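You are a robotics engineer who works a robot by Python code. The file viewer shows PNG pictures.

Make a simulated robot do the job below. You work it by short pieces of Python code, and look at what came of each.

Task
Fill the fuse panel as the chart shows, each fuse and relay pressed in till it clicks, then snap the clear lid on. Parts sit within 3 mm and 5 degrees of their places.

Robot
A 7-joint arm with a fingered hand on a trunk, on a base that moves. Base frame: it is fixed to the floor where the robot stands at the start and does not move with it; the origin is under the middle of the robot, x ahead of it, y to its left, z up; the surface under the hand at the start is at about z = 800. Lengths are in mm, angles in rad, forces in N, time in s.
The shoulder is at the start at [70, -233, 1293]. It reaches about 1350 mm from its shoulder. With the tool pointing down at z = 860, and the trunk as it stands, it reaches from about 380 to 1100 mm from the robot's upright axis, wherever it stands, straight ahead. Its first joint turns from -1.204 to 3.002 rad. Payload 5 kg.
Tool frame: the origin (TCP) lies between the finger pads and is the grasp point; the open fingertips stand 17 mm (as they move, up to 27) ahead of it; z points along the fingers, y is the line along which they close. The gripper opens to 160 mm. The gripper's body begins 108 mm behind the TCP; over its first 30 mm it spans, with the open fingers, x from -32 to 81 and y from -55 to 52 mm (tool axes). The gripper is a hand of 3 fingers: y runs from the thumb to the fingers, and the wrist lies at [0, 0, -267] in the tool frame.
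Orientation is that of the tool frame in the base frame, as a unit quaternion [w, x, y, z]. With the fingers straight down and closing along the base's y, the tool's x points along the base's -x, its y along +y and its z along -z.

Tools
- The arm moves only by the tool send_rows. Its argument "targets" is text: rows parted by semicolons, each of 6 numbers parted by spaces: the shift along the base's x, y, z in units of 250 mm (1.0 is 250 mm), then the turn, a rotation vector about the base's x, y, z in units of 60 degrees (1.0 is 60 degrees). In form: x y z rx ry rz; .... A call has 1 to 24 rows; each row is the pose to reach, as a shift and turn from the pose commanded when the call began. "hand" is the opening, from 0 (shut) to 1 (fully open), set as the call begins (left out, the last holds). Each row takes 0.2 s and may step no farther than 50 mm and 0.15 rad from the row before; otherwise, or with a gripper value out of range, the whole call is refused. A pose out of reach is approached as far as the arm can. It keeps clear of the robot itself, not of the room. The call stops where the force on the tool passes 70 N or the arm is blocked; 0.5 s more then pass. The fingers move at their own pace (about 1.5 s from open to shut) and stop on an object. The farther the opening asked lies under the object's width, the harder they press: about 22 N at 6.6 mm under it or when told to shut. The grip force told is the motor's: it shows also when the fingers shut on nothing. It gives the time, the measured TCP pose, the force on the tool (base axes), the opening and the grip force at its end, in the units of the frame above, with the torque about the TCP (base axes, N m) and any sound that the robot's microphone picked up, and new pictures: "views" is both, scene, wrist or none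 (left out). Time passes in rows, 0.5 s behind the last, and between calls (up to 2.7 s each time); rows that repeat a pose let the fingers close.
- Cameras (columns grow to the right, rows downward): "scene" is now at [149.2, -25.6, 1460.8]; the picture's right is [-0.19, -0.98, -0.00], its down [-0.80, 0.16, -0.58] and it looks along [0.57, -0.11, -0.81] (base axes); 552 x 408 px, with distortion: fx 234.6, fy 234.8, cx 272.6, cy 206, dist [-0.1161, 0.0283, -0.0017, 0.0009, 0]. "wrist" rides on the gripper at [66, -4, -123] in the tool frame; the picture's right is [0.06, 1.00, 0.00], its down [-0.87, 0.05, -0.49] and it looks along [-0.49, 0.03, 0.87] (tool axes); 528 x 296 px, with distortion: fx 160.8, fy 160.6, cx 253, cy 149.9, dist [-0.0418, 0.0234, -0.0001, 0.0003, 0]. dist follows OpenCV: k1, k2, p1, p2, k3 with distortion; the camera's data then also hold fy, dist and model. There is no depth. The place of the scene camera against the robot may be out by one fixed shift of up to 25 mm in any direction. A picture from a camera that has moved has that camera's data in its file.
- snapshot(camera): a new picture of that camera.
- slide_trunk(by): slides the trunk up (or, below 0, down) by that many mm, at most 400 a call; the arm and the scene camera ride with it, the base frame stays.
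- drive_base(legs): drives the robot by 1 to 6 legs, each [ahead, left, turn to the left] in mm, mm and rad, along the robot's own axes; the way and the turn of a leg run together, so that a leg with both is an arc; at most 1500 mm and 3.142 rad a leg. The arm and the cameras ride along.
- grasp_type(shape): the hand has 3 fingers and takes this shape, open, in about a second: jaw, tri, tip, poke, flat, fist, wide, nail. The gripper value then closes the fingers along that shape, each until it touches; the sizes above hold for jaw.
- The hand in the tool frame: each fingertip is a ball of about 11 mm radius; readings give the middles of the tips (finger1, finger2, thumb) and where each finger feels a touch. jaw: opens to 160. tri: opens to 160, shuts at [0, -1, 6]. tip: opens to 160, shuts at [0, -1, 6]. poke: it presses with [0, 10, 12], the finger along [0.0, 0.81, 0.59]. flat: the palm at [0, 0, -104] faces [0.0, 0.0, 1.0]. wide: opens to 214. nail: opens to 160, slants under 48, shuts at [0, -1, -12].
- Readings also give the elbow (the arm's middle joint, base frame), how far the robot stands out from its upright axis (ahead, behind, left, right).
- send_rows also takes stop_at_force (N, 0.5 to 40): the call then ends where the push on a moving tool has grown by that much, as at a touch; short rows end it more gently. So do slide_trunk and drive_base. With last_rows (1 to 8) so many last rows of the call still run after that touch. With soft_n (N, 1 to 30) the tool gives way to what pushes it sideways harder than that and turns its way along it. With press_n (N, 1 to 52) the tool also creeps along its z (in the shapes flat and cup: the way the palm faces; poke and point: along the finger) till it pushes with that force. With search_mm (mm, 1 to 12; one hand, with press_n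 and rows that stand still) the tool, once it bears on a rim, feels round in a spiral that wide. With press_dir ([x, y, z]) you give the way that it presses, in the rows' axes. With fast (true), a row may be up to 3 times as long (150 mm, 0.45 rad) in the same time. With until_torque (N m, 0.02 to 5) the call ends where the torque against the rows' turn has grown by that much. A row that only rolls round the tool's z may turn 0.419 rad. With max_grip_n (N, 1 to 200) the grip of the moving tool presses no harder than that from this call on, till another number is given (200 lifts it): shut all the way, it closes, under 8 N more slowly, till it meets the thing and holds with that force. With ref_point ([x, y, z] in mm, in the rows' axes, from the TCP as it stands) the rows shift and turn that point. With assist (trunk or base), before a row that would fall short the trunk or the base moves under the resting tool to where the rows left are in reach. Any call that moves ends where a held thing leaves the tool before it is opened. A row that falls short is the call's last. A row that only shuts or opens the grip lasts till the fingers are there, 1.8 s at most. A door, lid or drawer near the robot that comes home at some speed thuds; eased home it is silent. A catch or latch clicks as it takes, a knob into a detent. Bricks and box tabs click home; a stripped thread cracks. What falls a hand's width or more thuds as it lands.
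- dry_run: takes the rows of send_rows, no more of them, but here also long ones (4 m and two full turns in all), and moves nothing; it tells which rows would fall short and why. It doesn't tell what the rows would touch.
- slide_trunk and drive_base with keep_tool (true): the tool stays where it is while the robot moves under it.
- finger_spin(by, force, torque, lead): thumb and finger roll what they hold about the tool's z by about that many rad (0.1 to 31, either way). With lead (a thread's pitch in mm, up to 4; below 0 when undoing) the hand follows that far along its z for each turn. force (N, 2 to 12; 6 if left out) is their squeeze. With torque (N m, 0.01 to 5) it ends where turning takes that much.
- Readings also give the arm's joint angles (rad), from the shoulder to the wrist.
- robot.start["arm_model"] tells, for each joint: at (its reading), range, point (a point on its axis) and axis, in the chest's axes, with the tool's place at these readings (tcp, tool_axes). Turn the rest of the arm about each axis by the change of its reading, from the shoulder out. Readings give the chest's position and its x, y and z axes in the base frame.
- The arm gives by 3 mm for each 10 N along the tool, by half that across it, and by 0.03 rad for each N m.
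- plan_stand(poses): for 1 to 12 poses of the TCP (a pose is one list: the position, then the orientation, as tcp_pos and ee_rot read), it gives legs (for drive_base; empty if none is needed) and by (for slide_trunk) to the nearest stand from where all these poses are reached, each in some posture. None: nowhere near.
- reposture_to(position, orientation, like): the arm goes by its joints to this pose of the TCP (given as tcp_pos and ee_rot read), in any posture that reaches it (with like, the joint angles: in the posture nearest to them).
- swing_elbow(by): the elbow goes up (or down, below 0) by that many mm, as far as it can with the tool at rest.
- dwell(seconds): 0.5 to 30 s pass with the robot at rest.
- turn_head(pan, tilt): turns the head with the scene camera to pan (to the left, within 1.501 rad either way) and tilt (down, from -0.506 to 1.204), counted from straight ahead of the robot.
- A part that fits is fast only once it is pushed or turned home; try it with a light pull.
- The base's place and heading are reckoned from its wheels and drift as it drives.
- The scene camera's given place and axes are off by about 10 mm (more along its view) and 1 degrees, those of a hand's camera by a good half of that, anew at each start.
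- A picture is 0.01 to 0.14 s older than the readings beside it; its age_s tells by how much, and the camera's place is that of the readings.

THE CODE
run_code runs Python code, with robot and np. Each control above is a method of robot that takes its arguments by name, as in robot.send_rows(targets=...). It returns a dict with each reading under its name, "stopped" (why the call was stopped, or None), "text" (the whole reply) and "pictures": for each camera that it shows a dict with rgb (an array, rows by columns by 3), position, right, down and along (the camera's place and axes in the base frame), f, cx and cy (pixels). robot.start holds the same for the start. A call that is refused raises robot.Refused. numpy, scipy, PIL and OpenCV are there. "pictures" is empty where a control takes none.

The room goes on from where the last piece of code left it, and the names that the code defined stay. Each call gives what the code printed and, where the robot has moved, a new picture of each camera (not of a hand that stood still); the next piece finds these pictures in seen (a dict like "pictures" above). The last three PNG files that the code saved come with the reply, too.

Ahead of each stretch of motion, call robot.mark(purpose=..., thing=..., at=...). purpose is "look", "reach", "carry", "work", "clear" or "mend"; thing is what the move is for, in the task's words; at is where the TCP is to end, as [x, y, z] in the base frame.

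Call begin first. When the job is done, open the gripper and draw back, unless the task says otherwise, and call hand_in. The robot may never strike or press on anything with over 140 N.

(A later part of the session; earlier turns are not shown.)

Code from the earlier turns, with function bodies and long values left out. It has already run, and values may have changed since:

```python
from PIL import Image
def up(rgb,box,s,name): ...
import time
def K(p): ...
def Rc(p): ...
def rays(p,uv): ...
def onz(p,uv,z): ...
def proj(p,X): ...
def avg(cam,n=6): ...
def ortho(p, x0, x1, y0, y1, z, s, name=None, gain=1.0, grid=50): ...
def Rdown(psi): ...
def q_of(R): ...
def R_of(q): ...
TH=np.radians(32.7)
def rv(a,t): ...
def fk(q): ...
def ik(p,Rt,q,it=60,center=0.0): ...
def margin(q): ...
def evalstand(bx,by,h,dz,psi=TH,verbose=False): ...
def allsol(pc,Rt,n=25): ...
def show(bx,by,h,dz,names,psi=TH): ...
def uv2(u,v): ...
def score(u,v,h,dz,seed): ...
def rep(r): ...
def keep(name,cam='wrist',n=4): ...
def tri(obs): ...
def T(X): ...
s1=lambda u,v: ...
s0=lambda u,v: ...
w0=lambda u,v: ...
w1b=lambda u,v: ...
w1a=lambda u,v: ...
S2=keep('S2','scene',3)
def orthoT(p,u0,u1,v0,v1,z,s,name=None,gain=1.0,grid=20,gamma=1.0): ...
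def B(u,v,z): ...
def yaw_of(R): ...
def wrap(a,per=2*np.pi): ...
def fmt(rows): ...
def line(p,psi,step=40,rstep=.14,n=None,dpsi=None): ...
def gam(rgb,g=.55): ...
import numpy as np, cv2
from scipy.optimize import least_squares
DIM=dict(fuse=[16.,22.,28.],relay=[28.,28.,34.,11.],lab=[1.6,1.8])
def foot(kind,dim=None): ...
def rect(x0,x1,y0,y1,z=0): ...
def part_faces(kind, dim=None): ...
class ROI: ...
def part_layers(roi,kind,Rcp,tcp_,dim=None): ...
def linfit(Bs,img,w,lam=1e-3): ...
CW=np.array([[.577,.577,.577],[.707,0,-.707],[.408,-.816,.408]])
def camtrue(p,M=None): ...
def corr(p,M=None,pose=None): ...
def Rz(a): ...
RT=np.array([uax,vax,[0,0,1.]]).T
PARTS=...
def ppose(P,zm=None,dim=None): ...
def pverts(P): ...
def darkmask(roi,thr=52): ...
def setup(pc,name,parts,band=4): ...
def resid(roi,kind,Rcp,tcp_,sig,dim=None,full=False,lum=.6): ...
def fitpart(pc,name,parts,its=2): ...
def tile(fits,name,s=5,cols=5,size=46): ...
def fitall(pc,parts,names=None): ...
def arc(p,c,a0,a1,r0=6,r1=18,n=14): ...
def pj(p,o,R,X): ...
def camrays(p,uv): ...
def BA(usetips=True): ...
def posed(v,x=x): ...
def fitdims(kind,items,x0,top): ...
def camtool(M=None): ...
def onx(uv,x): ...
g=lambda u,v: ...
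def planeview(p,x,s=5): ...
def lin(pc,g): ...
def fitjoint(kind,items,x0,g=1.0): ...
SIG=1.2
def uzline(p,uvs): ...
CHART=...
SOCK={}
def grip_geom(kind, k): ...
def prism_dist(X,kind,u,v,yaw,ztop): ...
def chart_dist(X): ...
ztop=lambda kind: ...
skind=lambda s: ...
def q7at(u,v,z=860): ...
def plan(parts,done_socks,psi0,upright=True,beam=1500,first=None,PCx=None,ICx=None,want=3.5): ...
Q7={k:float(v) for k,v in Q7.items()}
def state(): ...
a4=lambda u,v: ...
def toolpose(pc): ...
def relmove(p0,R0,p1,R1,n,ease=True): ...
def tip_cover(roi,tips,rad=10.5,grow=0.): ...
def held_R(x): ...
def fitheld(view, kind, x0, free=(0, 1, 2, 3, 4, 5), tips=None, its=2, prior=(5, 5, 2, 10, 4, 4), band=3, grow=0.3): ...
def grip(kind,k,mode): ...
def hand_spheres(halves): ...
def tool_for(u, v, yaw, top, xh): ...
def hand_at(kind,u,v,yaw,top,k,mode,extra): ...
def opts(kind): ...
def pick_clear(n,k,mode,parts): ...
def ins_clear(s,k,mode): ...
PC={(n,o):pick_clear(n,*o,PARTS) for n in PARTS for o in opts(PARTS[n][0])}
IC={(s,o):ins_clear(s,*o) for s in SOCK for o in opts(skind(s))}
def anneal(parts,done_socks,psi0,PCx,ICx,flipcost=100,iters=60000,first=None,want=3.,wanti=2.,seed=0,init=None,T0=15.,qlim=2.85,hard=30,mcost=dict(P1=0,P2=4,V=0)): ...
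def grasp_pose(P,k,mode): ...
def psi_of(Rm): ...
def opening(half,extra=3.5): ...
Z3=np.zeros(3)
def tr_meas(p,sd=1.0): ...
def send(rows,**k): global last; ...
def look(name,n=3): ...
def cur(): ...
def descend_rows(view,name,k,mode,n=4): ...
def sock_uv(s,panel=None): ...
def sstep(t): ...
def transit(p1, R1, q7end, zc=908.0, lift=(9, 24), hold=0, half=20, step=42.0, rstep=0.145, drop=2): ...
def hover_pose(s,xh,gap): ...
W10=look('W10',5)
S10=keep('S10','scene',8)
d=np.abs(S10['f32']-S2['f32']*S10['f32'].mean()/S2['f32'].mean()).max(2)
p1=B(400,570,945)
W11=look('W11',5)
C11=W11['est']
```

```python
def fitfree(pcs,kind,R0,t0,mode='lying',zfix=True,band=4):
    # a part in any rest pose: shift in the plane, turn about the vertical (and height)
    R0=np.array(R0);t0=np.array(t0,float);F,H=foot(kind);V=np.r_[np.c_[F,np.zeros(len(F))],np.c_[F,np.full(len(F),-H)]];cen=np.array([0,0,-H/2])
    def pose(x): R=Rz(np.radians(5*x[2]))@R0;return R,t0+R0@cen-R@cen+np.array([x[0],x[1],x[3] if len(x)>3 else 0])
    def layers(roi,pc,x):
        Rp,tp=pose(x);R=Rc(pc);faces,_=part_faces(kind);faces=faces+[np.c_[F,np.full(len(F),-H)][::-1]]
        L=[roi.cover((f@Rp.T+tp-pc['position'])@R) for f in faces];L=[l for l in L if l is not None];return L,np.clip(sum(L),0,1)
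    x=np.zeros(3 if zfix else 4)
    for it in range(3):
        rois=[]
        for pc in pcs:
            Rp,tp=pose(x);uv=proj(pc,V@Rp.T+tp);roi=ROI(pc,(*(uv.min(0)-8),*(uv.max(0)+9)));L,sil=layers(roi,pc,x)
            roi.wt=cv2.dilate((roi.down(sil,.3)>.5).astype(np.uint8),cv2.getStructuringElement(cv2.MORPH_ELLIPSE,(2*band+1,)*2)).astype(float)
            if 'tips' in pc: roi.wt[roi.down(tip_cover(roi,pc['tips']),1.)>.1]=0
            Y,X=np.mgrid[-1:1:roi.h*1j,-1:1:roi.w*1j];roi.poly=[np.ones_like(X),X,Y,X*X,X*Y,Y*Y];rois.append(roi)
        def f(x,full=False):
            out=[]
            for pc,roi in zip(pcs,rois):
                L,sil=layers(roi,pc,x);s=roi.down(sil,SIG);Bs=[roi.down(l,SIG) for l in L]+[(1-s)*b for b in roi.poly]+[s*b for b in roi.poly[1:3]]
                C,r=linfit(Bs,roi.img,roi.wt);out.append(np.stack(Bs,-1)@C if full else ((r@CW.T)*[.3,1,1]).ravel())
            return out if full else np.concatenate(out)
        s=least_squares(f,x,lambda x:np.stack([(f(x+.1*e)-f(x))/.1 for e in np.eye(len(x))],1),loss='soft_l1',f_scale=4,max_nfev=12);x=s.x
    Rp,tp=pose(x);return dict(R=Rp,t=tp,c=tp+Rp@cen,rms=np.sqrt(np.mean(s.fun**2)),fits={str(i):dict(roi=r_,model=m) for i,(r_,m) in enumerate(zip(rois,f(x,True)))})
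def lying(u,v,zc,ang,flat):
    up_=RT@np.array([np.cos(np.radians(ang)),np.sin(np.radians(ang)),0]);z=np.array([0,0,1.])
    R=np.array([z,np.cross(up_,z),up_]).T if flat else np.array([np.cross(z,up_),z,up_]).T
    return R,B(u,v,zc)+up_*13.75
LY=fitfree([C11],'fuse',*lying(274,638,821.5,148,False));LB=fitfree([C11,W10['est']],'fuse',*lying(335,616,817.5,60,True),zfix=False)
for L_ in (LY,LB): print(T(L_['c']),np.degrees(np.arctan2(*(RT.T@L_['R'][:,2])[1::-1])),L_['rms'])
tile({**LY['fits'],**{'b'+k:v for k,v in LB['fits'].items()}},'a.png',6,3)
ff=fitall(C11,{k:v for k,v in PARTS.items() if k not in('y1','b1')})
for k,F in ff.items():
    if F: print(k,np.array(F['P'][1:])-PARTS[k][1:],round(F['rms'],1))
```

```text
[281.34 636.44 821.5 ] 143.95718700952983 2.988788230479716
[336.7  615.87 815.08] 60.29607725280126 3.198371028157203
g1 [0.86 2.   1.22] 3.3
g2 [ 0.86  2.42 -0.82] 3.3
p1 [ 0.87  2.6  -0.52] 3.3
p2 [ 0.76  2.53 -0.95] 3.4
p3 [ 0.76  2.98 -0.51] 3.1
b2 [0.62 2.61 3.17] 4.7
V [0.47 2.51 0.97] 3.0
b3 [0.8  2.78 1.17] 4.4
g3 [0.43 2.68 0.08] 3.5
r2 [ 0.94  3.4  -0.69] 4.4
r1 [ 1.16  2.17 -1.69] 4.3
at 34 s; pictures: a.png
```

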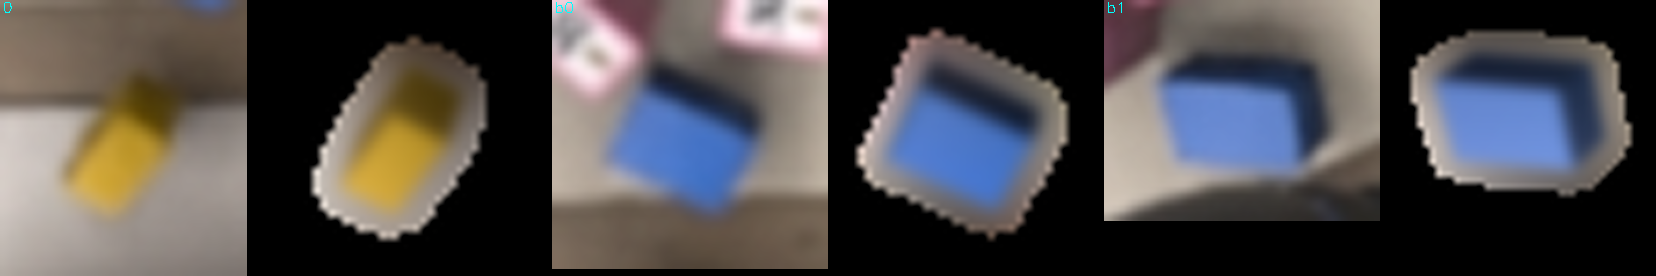

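```python
FALLEN=dict(y1=PARTS.pop('y1'),b1=PARTS.pop('b1'))
RE=10.5;ZTOPT=-2.;INS=6.
def hand_spheres(halves):
    S=[]
    for (x,s),half in zip(((15,1),(-15,1),(0,-1)),halves):
        tip=np.array([x,s*half-.4,5.7]);dip=tip+[0,s*16.,-18.5];pip=np.array([x,s*(half*.5+52),-50.]);base=np.array([x,s*38.,-112.])
        for a,b,r0,r1,n in ((tip,dip,10.7,10.7,7),(dip,pip,11.5,15,7),(pip,base,15,16,5)):
            for t in np.linspace(0,1,n): S.append([*(a+(b-a)*t),r0+(r1-r0)*t])
    S+=[[0,22,-140,36],[0,-22,-140,36],[62,0,-122,22],[0,0,-200,45],[0,0,-267,52],[0,0,-330,60]]
    return np.array(S)
def hand_at(kind,u,v,yaw,top,k,mode,extra):
    xh,half=grip(kind,k,mode);c,Rt=tool_for(u,v,yaw,top,xh);S=hand_spheres([half+extra]*3)
    if mode!='V': S=np.r_[S,hand_spheres([half,half-3,half] if mode=='P1' else [half-3,half,half])]
    return c+S[:,:3]@Rt.T,S[:,3]
def boxdist(X,L):
    q=np.abs((X@RT.T-L['c'])@L['R'])-np.array(DIM['fuse'])/2;return np.linalg.norm(np.maximum(q,0),axis=1)
LYING=[LB]
def pick_clear(n,k,mode,parts):
    P=parts[n];X,r=hand_at(P[0],*P[1:],ztop(P[0]),k,mode,2.5)
    d={m:float((prism_dist(X,Q[0],*Q[1:],ztop(Q[0]))-r).min()) for m,Q in parts.items() if m!=n}
    d['fixed']=float(min([(chart_dist(X)-r).min()-8,(760-X[:,0]-r).min()-8]+[(boxdist(X,L)-r).min() for L in LYING]));return d
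def ins_clear(s,k,mode):
    kd=skind(s);X,r=hand_at(kd,*SOCK[s],0,852-INS+foot(kd)[1],k,mode,1.5)
    return {m:float((prism_dist(X,skind(m),*SOCK[m],0,840+foot(skind(m))[1])-r).min()) for m in SOCK if m!=s}
def opts(kind): return [(k,m) for k in range(4) for m in ('P1','P2')]
def tables():
    global PC,IC
    PC={(n,o):pick_clear(n,*o,PARTS) for n in PARTS for o in opts(PARTS[n][0])};IC={(s,o):ins_clear(s,*o) for s in SOCK for o in opts(skind(s))}
tables()
for n in PARTS: print(n,[(str(o[0])+o[1],{m:round(d,1) for m,d in PC[n,o].items() if d<2}) for o in opts(PARTS[n][0])])
for s in ('F4','F11','R3'): print(s,[(str(o[0])+o[1],{m:round(d,1) for m,d in IC[s,o].items() if d<3}) for o in opts(skind(s)) if o[1]!='P2'])
```

```text
g1 [('0P1', {}), ('0P2', {}), ('1P1', {}), ('1P2', {}), ('2P1', {}), ('2P2', {}), ('3P1', {}), ('3P2', {})]
g2 [('0P1', {'p1': -9.3}), ('0P2', {'p1': -6.6}), ('1P1', {}), ('1P2', {'p1': -10.7}), ('2P1', {'p1': -9.7, 'V': -3.1}), ('2P2', {'p1': -6.8}), ('3P1', {'p1': -4.2}), ('3P2', {})]
p1 [('0P1', {'g2': -3.4, 'p2': 1.3, 'V': -10.7}), ('0P2', {'g2': -8.9, 'p2': -5.0, 'fixed': -2.1}), ('1P1', {'p2': -10.7}), ('1P2', {'g2': -1.5, 'V': -7.2}), ('2P1', {'g2': -2.9, 'p2': 0.7}), ('2P2', {'g2': -8.9, 'p2': -5.0}), ('3P1', {'g2': -10.7}), ('3P2', {'V': -8.2})]
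p2 [('0P1', {'V': -9.7, 'fixed': -3.2}), ('0P2', {'p3': -0.9, 'fixed': -2.5}), ('1P1', {'p1': -2.4}), ('1P2', {'V': -7.3, 'fixed': -3.9}), ('2P1', {'fixed': -3.4}), ('2P2', {'p1': -10.7, 'p3': -0.8, 'fixed': -2.6}), ('3P1', {'p1': -2.8, 'fixed': -1.9}), ('3P2', {'V': -7.3})]
p3 [('0P1', {'p2': -5.0, 'b2': -4.5}), ('0P2', {}), ('1P1', {}), ('1P2', {'b2': -6.9}), ('2P1', {'b2': -4.8}), ('2P2', {'b2': 2.0}), ('3P1', {}), ('3P2', {'p2': 1.2})]
b2 [('0P1', {'p3': -3.7}), ('0P2', {}), ('1P1', {}), ('1P2', {}), ('2P1', {'p3': -3.2}), ('2P2', {}), ('3P1', {}), ('3P2', {'p3': -7.9})]
V [('0P1', {}), ('0P2', {}), ('1P1', {'p1': -7.0}), ('1P2', {'p1': -4.6}), ('2P1', {}), ('2P2', {'p1': -3.4, 'p2': -0.5}), ('3P1', {'p1': -7.2, 'p2': -5.6}), ('3P2', {'p1': -4.9})]
b3 [('0P1', {'W1': -10.7}), ('0P2', {'g3': -4.9, 'W1': -10.4}), ('1P1', {'g3': -4.8, 'W1': -5.2}), ('1P2', {'g3': -6.1}), ('2P1', {'g3': -4.1, 'W1': -10.7}), ('2P2', {'W1': -10.1}), ('3P1', {'g3': -5.0}), ('3P2', {'g3': -5.9, 'W1': -10.7})]
g3 [('0P1', {'W1': -1.7}), ('0P2', {'r2': -10.7}), ('1P1', {'b3': -4.9, 'r2': -6.3}), ('1P2', {'b3': -0.4, 'r2': -0.8}), ('2P1', {}), ('2P2', {'b3': -10.6}), ('3P1', {'b3': -4.9, 'r2': -5.7}), ('3P2', {'b3': -0.7, 'r2': -0.6})]
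r2 [('0P1', {}), ('0P2', {'g3': -10.7}), ('1P1', {'g3': -9.1}), ('1P2', {'g3': 0.7}), ('2P1', {}), ('2P2', {'g3': 1.3}), ('3P1', {'g3': -1.9}), ('3P2', {'g3': 0.9})]
W1 [('0P1', {'b3': -4.5}), ('0P2', {'b3': -1.3}), ('1P1', {}), ('1P2', {'b3': -10.7}), ('2P1', {'b3': -5.0}), ('2P2', {'b3': -1.6}), ('3P1', {}), ('3P2', {})]
W2 [('0P1', {'O2': -7.7}), ('0P2', {}), ('1P1', {}), ('1P2', {}), ('2P1', {}), ('2P2', {}), ('3P1', {}), ('3P2', {'O2': -3.8})]
O2 [('0P1', {}), ('0P2', {}), ('1P1', {'W2': -3.9}), ('1P2', {}), ('2P1', {}), ('2P2', {'W2': 1.9}), ('3P1', {}), ('3P2', {})]
r1 [('0P1', {'b4': -10.7}), ('0P2', {}), ('1P1', {'O1': -5.6}), ('1P2', {'b4': -3.3}), ('2P1', {}), ('2P2', {'O1': -10.7}), ('3P1', {'O1': -6.1}), ('3P2', {'b4': -3.8})]
b4 [('0P1', {'W1': 1.2}), ('0P2', {'r1': -10.7}), ('1P1', {'r1': -5.5, 'O1': 1.2}), ('1P2', {'O1': -9.7}), ('2P1', {'O1': -10.7}), ('2P2', {}), ('3P1', {'r1': -1.7, 'O1': 0.6}), ('3P2', {'O1': -8.9})]
O1 [('0P1', {'b4': -7.5}), ('0P2', {'r1': -8.5, 'b4': -7.6}), ('1P1', {'r1': -2.7, 'b4': -1.5}), ('1P2', {}), ('2P1', {'b4': -7.8}), ('2P2', {'b4': -7.4}), ('3P1', {}), ('3P2', {'b4': 1.7})]
y2 [('0P1', {}), ('0P2', {}), ('1P1', {}), ('1P2', {}), ('2P1', {}), ('2P2', {}), ('3P1', {}), ('3P2', {})]
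F4 [('0P1', {'F11': 1.2, 'F5': -7.1}), ('1P1', {'F3': -1.6, 'F11': -0.8, 'F5': -1.7}), ('2P1', {'F3': -7.1, 'F11': 1.1}), ('3P1', {'F3': -1.7, 'F5': -1.6})]
F11 [('0P1', {'F4': 1.1, 'F12': -7.1, 'R3': 0.6}), ('1P1', {'F10': -1.6, 'F12': -1.7, 'R3': 2.7}), ('2P1', {'F10': -7.1, 'F4': 1.2, 'R3': 0.6}), ('3P1', {'F10': -1.7, 'F4': -0.8, 'F12': -1.6})]
R3 [('0P1', {'R4': 2.7}), ('1P1', {'R2': 1.3, 'R4': 1.3}), ('2P1', {'R2': 2.7}), ('3P1', {'R2': 1.3, 'R4': 1.3})]
at 34 s; pictures: none, as the robot has not moved
```

```python
CHART0=dict(CHART);CHART['F13']='-';CHART['F14']='-'
res=[]
for sd in range(6):
    t0=time.time();res.append(anneal(PARTS,[],1.5,PC,IC,flipcost=100,first=['g1'],seed=sd,iters=150000,hard=4,T0=5,mcost=dict(P1=0,P2=1,V=0)));print(round(res[-1][0],1),res[-1][1][0],round(time.time()-t0))
PLAN=min(res)[1]
for q in PLAN: print(q)
```

```text
50.7 ('g1', 3, 'F12', 3, 'P1', 55, 156, 9, 9) 17
48.6 ('g1', 3, 'F12', 3, 'P1', 55, 156, 9, 9) 18
50.0 ('g1', 3, 'F8', 3, 'P1', 55, 156, 9, 9) 18
50.5 ('g1', 3, 'F8', 3, 'P1', 55, 156, 9, 9) 19
47.9 ('g1', 3, 'F12', 3, 'P1', 55, 156, 9, 9) 18
46.4 ('g1', 3, 'F12', 3, 'P1', 55, 156, 9, 9) 18
('g1', 3, 'F12', 3, 'P1', 55, 156, 9, 9)
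('O1', 3, 'R2', 3, 'P1', 159, 162, 9, 9)
('p3', 0, 'F11', 0, 'P2', 125, -69, 2.2, 9)
('V', 2, 'R3', 2, 'P1', -79, 72, 9, 9)
('W1', 3, 'R5', 3, 'P1', 82, 162, 9, 9)
('p2', 3, 'F6', 3, 'P2', 156, 204, 9, 9)
('b4', 2, 'F10', 2, 'P1', 127, 69, 9, 9)
('r1', 2, 'F7', 2, 'P2', 98, 111, 9, 9)
('y2', 0, 'F5', 0, 'P2', 76, -69, 9, 1.0)
('b2', 2, 'F4', 2, 'P1', -93, 69, 9, 1.1)
('g3', 2, 'F3', 2, 'P1', -12, 69, 9, 1.1)
('b3', 2, 'F2', 2, 'P1', -25, 69, 9, 9)
('r2', 0, 'F9', 0, 'P2', 38, -69, 9, 1.2)
('p1', 1, 'F1', 1, 'P1', -36, -24, 6.6, -1.7)
('g2', 2, 'F8', 2, 'P1', -81, 69, 9, 1.2)
('W2', 2, 'R1', 2, 'P1', 117, 72, 9, 9)
('O2', 1, 'R4', 1, 'P1', 131, -18, 9, 1.3)
at 34 s; pictures: none, as the robot has not moved
```

```python
def approach(name,k,mode,thing,above=28.,extra=3.,hold=0,lift=(),zc=905.):
    gp,Rg,half=grasp_pose(PARTS[name],k,mode)
    robot.mark(purpose='reach',thing=thing,at=gp.tolist())
    rows,P=transit(gp+[0,0,above],Rg,Q7[name],zc=zc,lift=lift,hold=hold,half=half+extra)
    r=send(rows,hand=opening(half,extra));state();return look('pre_'+name)
gp,Rg,half=grasp_pose(PARTS['g1'],3,'P1')
robot.mark(purpose='reach',thing='green 40 fuse',at=gp.tolist())
r=send(line(gp+[0,0,28],psi_of(Rg),step=22),hand=opening(half,3));state()
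v=look('pre_g1');rows,F=descend_rows(v,'g1',3,'P1');tile({'a':F},'b.png',8,1)
```

```text
t 37.0 stop None uvz [411.52 489.86 863.25] psi 54.71 tilt [0.22 0.04] F [0.52 0.26 0.  ] w 17.1 gf 0.1 
  tips [[15.0, 18.1, 6.2], [-14.7, 19.1, 5.7], [0.4, -21.0, 5.2]] q [1.459, 1.3, -1.997, 1.826, -1.059, -0.169, -0.45] elbow [ 593.  168. 1441.]
g1 seen at [417.77 488.14 -99.66] rms 4.2 move [ -0.85   2.48 -28.19] turn [0.22 0.44 1.26]
at 37 s; pictures: scene, wrist, b.png
```

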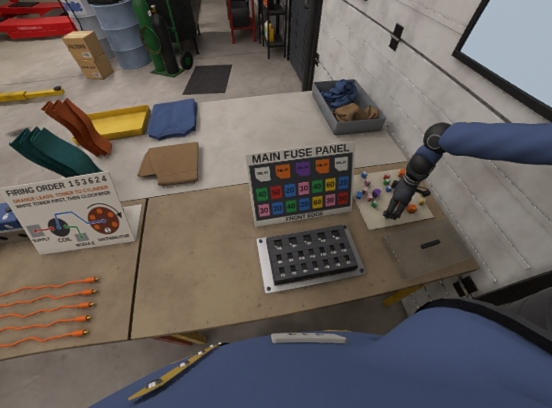

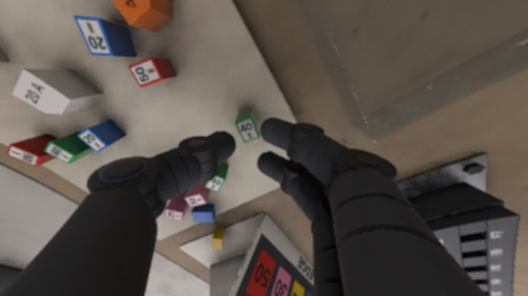

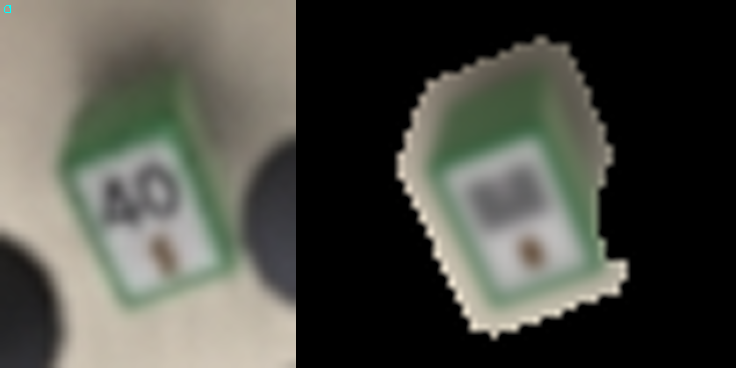

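```python
PARTS['g1']=F['P']
r=send(rows,stop_at_force=4);state()
v=look('low_g1');rows,F=descend_rows(v,'g1',3,'P1')
h=fitheld(v,'fuse',grip('fuse',3,'P1')[0],free=(0,1,2,3));print(h['x'],h['sd'],grip('fuse',3,'P1'))
up(gam(v['rgb'],.7),(190,85,320,195),8,'a.png')
if not r['stopped'] and np.linalg.norm(rows[-1][0][:2])<1.5:
    d=rows[-1][0].copy()*.8;d[2]=0
    r=send([(d,Z3)]*3,hand=8.5/160,max_grip_n=9);state()
    v2=look('shut_g1');h=fitheld(v2,'fuse',h['x'],grow=-1);print(h['x'],h['sd'],h['rms']);tile(dict(a=h),'c.png',8,1)
    up(gam(v2['rgb'],.7),(190,85,320,195),8,'b.png')
```

```text
t 38.7 stop None uvz [411.26 492.24 835.31] psi 56.0 tilt [-0.31 -0.18] F [0.1  0.53 0.4 ] w 17.1 gf 0.0 
  tips [[15.0, 18.1, 6.2], [-14.7, 19.1, 5.7], [0.4, -21.0, 5.2]] q [1.44, 1.272, -2.035, 1.785, -0.998, -0.157, -0.487] elbow [ 583.  179. 1433.]
g1 seen at [418.2  487.76 -99.34] rms 5.3 move [ 0.17 -0.18  0.08] turn [-0.29 -0.1   0.27]
[   8.58   -0.45   -3.34 -245.37    0.      0.  ] [0.33 0.04 0.69 0.38 0.   0.  ] (array([   7.8 ,   -0.5 ,   -2.  , -245.66,    0.  ,    0.  ]), np.float64(16.58282243769136))
t 40.2 stop None uvz [411.45 491.93 835.24] psi 56.0 tilt [-0.45 -0.09] F [0.07 0.67 0.2 ] w 10.4 gf 8.0 
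  tips [[14.7, 16.8, 7.2], [-15.2, 9.7, 4.5], [0.2, -13.9, 3.9]] q [1.44, 1.272, -2.035, 1.785, -0.998, -0.157, -0.487] elbow [ 585.  181. 1434.]
   {'mean force': [-0.01, -0.17, -0.02], 'touch': [[10.3, 10.0, 6.3], None, [4.8, -5.3, 5.1]]}
[   8.79    1.28   -2.82 -240.94    4.59   -3.38] [0.42 0.05 0.91 0.52 0.73 1.  ] 5.12968435005762
at 40 s; pictures: scene, wrist, a.png, c.png, b.png
```

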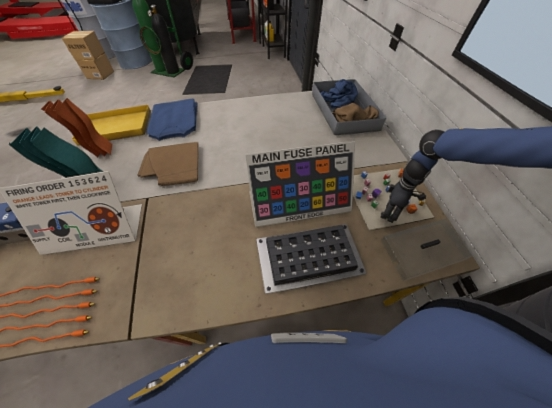

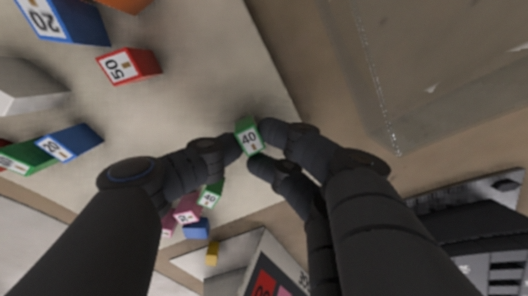

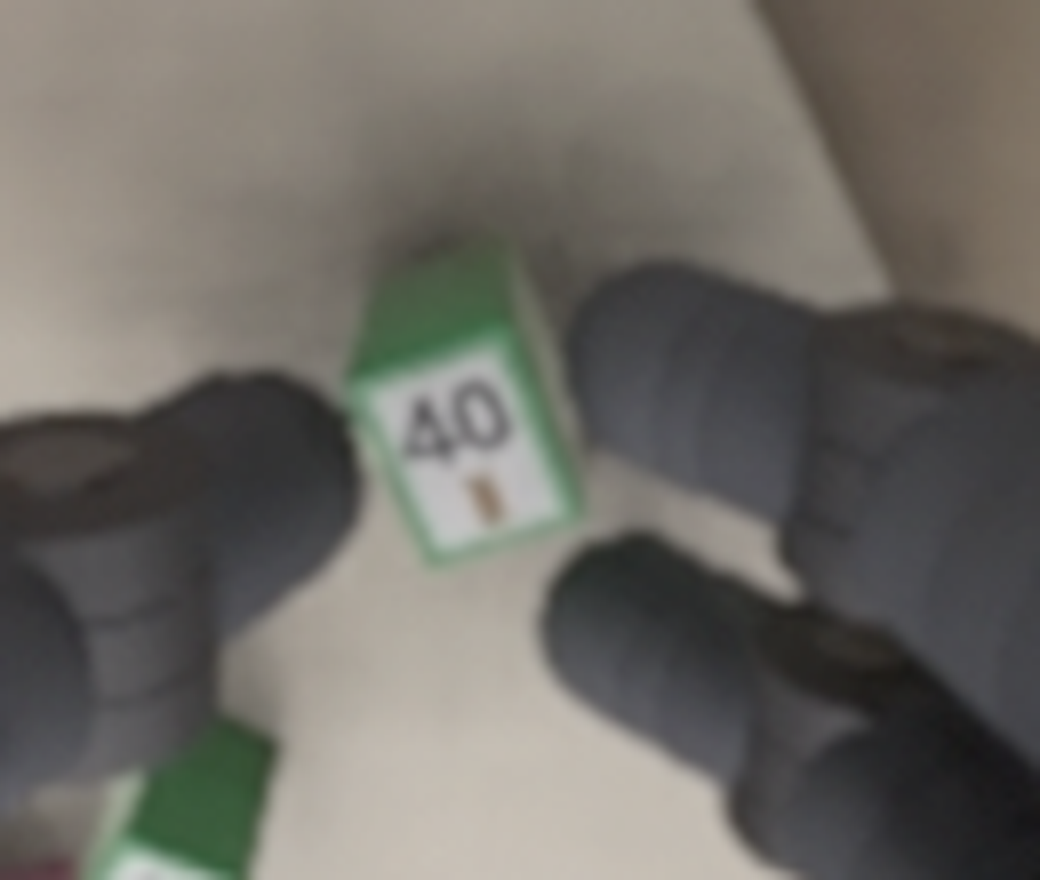

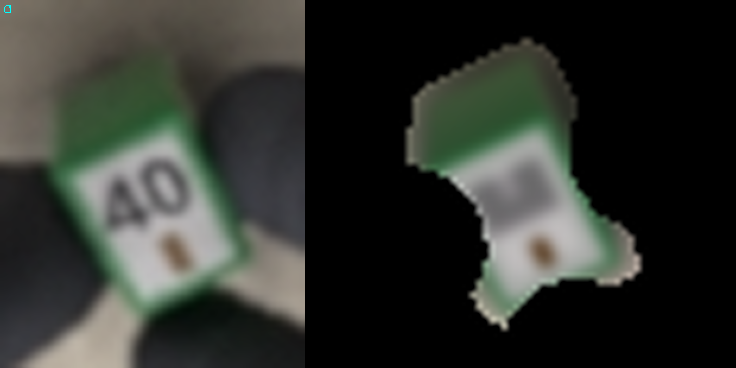

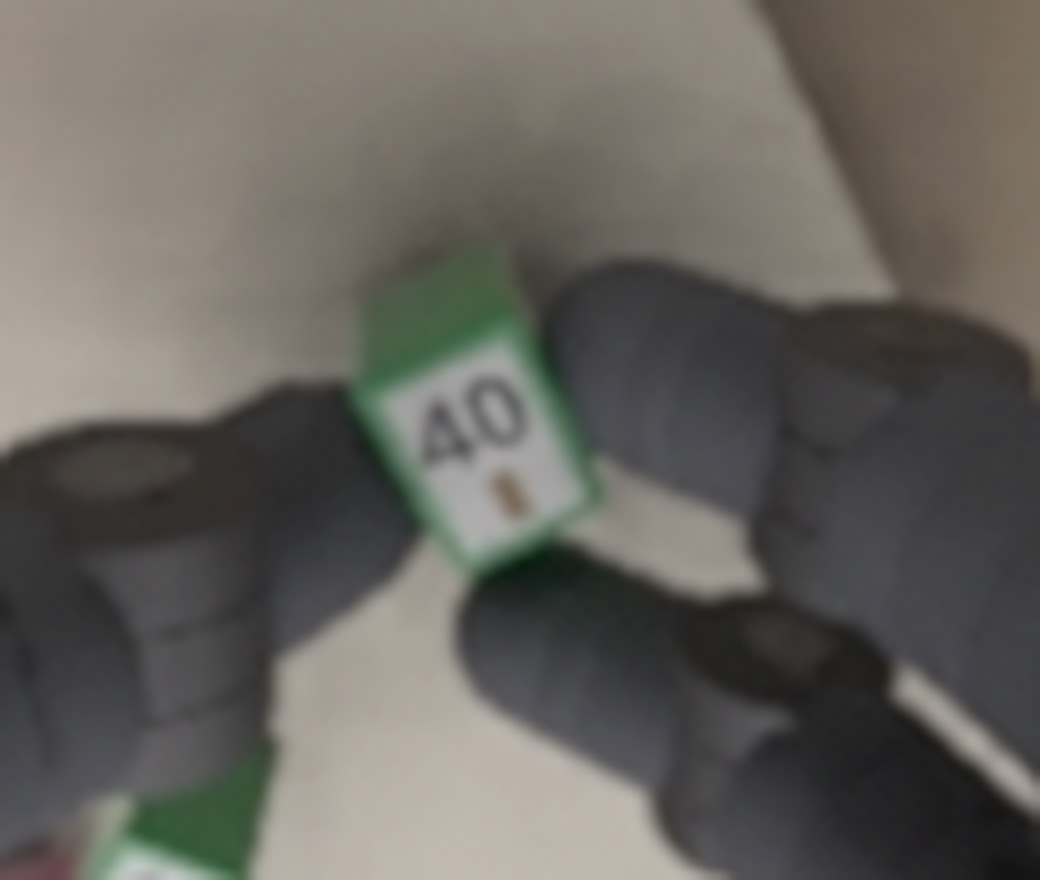

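```python
robot.mark(purpose='carry',thing='green 40 fuse',at=B(*sock_uv('F12'),872).tolist())
r=send([(np.array([0,0,2.]),Z3),(np.array([0,0,4.]),Z3)]);state()
v3=look('l1');h1=fitheld(v3,'fuse',h['x'],grow=-1);print(h1['x'],h1['rms'])
r=robot.dwell(seconds=2.5);last=r;state()
v4=look('l2');h2=fitheld(v4,'fuse',h['x'],grow=-1);print(h2['x'],h2['rms'])
Image.fromarray(np.hstack([cv2.resize(gam(q['rgb'],.7)[105:185,215:285],None,fx=7,fy=7,interpolation=cv2.INTER_CUBIC) for q in (v2,v3,v4)])).save('a.png')
```

```text
t 41.1 stop None uvz [411.33 491.79 839.15] psi 56.0 tilt [-0.45 -0.09] F [ 0.92 -0.23 -0.1 ] w 10.0 gf 4.0 
  tips [[15.0, 16.2, 6.2], [-14.9, 13.1, 4.8], [0.2, -15.9, 4.2]] q [1.445, 1.276, -2.032, 1.791, -1.005, -0.155, -0.485] elbow [ 586.  179. 1434.]
   {'touch': [[10.8, 9.1, 6.1], None, [5.4, -6.9, 5.5]]}
[   8.71    0.16   -2.88 -241.71    2.37   -1.48] 6.048706254989595
t 43.6 stop None uvz [411.4  491.81 839.19] psi 56.0 tilt [-0.45 -0.09] F [ 1.12 -0.48 -0.7 ] w 9.4 gf 2.4 
  tips [[14.5, 16.3, 7.7], [-14.7, 13.7, 6.2], [0.0, -15.9, 5.3]] q [1.445, 1.276, -2.032, 1.789, -1.007, -0.155, -0.487] elbow [ 585.  180. 1438.]
   {'mean force': [-0.11, 0.1, -0.03], 'touch': [[10.8, 8.0, 6.1], None, [5.4, -6.9, 4.9]]}
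[   8.79   -0.32   -2.57 -243.11    1.17    0.2 ] 5.3192342768693255
at 44 s; pictures: scene, wrist, a.png
```

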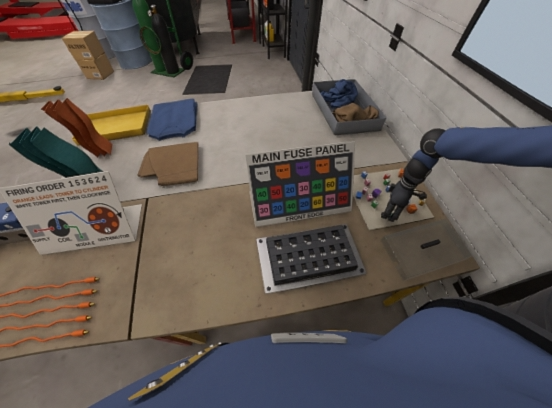

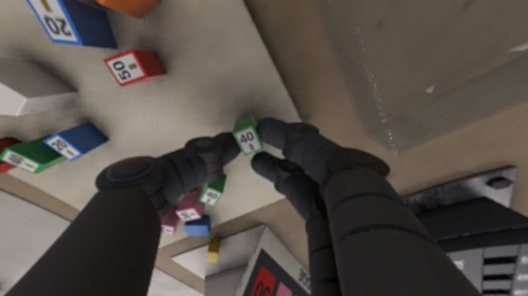

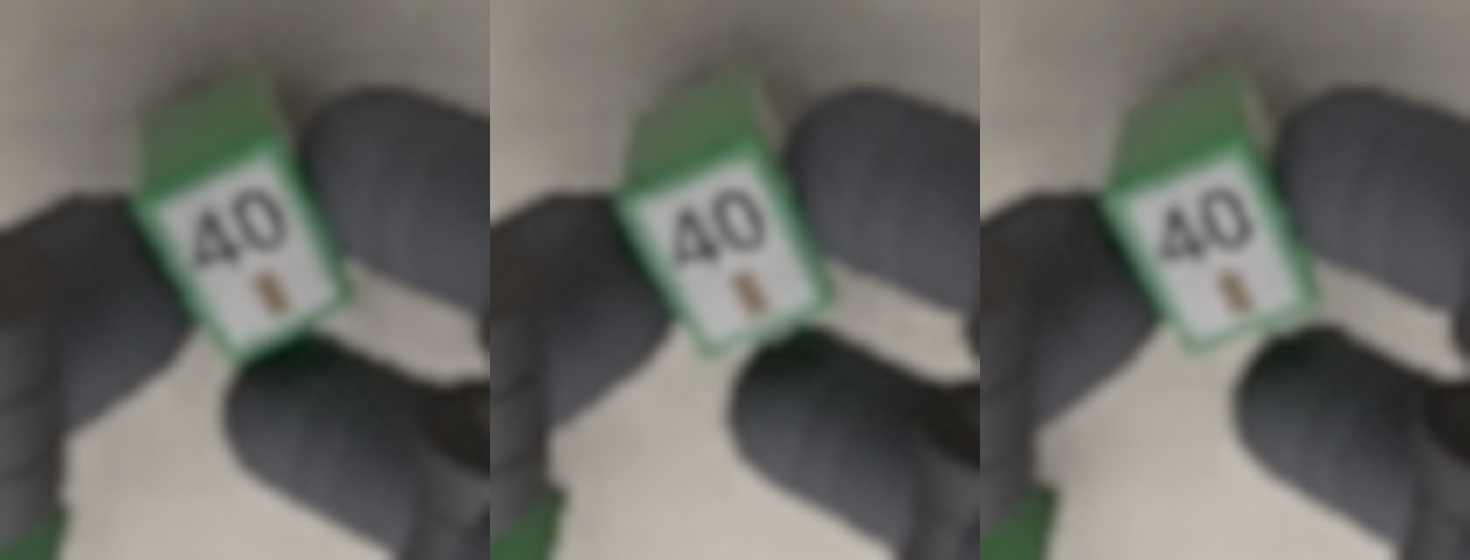

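```python
r=send([(Z3,Z3)]*2,hand=0,max_grip_n=5);state()
v5=look('l3');h3=fitheld(v5,'fuse',h2['x'],grow=-1);print(h3['x'],h3['rms'])
r=robot.dwell(seconds=3);last=r;state()
v6=look('l4');h4=fitheld(v6,'fuse',h2['x'],grow=-1);print(h4['x'],h4['rms'])
Image.fromarray(np.hstack([cv2.resize(gam(q['rgb'],.7)[105:185,215:285],None,fx=7,fy=7,interpolation=cv2.INTER_CUBIC) for q in (v4,v5,v6)])).save('a.png')
```

```text
t 44.1 stop None uvz [411.45 491.76 839.37] psi 56.0 tilt [-0.45 -0.09] F [ 0.38  0.59 -0.3 ] w 9.5 gf 5.2 
  tips [[14.5, 16.3, 7.7], [-14.0, 11.8, 5.4], [-0.4, -15.4, 4.7]] q [1.445, 1.276, -2.032, 1.789, -1.007, -0.155, -0.487] elbow [ 585.  180. 1438.]
   {'mean force': [-0.1, 0.35, -0.18], 'touch': [[11.1, 9.1, 5.4], None, [4.9, -5.9, 4.9]]}
[   9.04    0.52   -3.22 -242.16    2.41   -0.67] 5.435090036249893
t 47.1 stop None uvz [411.6  491.73 839.43] psi 56.0 tilt [-0.45 -0.09] F [-0.81  0.04 -0.4 ] w 9.5 gf 5.5 
  tips [[14.5, 16.3, 7.7], [-14.0, 11.8, 5.4], [-0.4, -15.4, 4.7]] q [1.445, 1.276, -2.032, 1.789, -1.007, -0.155, -0.487] elbow [ 585.  180. 1438.]
   {'mean force': [0.14, 0.02, -0.2], 'touch': [[10.8, 8.4, 6.4], None, [4.6, -6.3, 4.9]]}
[   8.99    0.5    -3.06 -241.94    2.56   -0.45] 5.364461068122709
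at 47 s; pictures: scene, wrist, a.png
```

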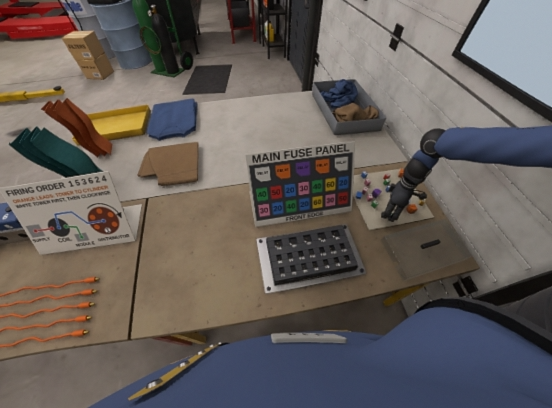

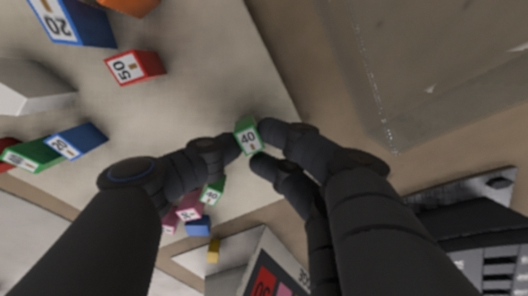

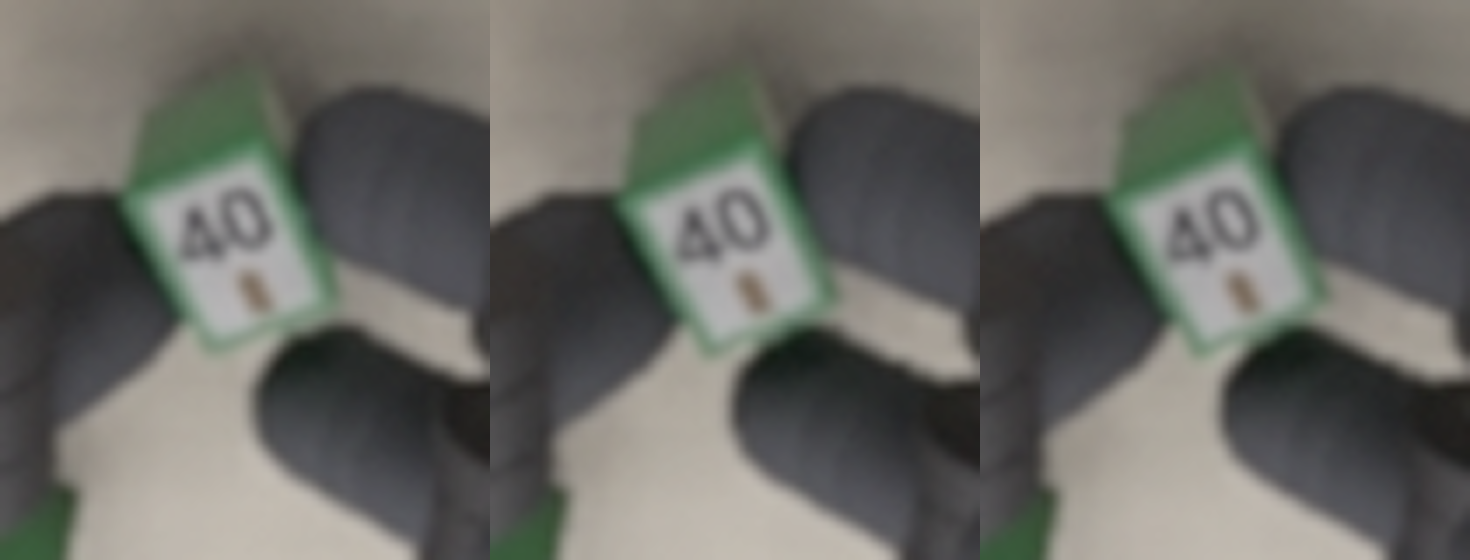

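```python
XH=h4['x'].copy()
p1,R1=hover_pose('F12',XH,9)
rows,P=transit(p1,R1,Q7['F12'],zc=905,lift=(10,25))
r=send(rows);state()
W12=look('W12',5)
up(gam(W12['rgb'],.7),(190,75,320,185),8,'a.png');up(gam(W12['rgb'],.7),(0,0,528,296),2.6,'b.png')
```

```text
transit rows 18 turn 97 chart clearance 89 bulge 0
t 51.1 stop None uvz [ 82.81 367.72 885.19] psi 152.56 tilt [ 2.47 -0.77] F [-0.38 -0.23 -0.1 ] w 9.5 gf 4.9 
  tips [[14.9, 16.3, 6.0], [-14.0, 11.8, 5.4], [-0.3, -15.3, 5.0]] q [1.459, 0.853, -2.08, 2.3, -1.204, -0.442, -1.255] elbow [ 460.  375. 1412.]
   {'touch': [[10.9, 8.1, 5.6], None, [5.6, -7.6, 5.4]]}
at 51 s; pictures: scene, wrist, a.png, b.png
```

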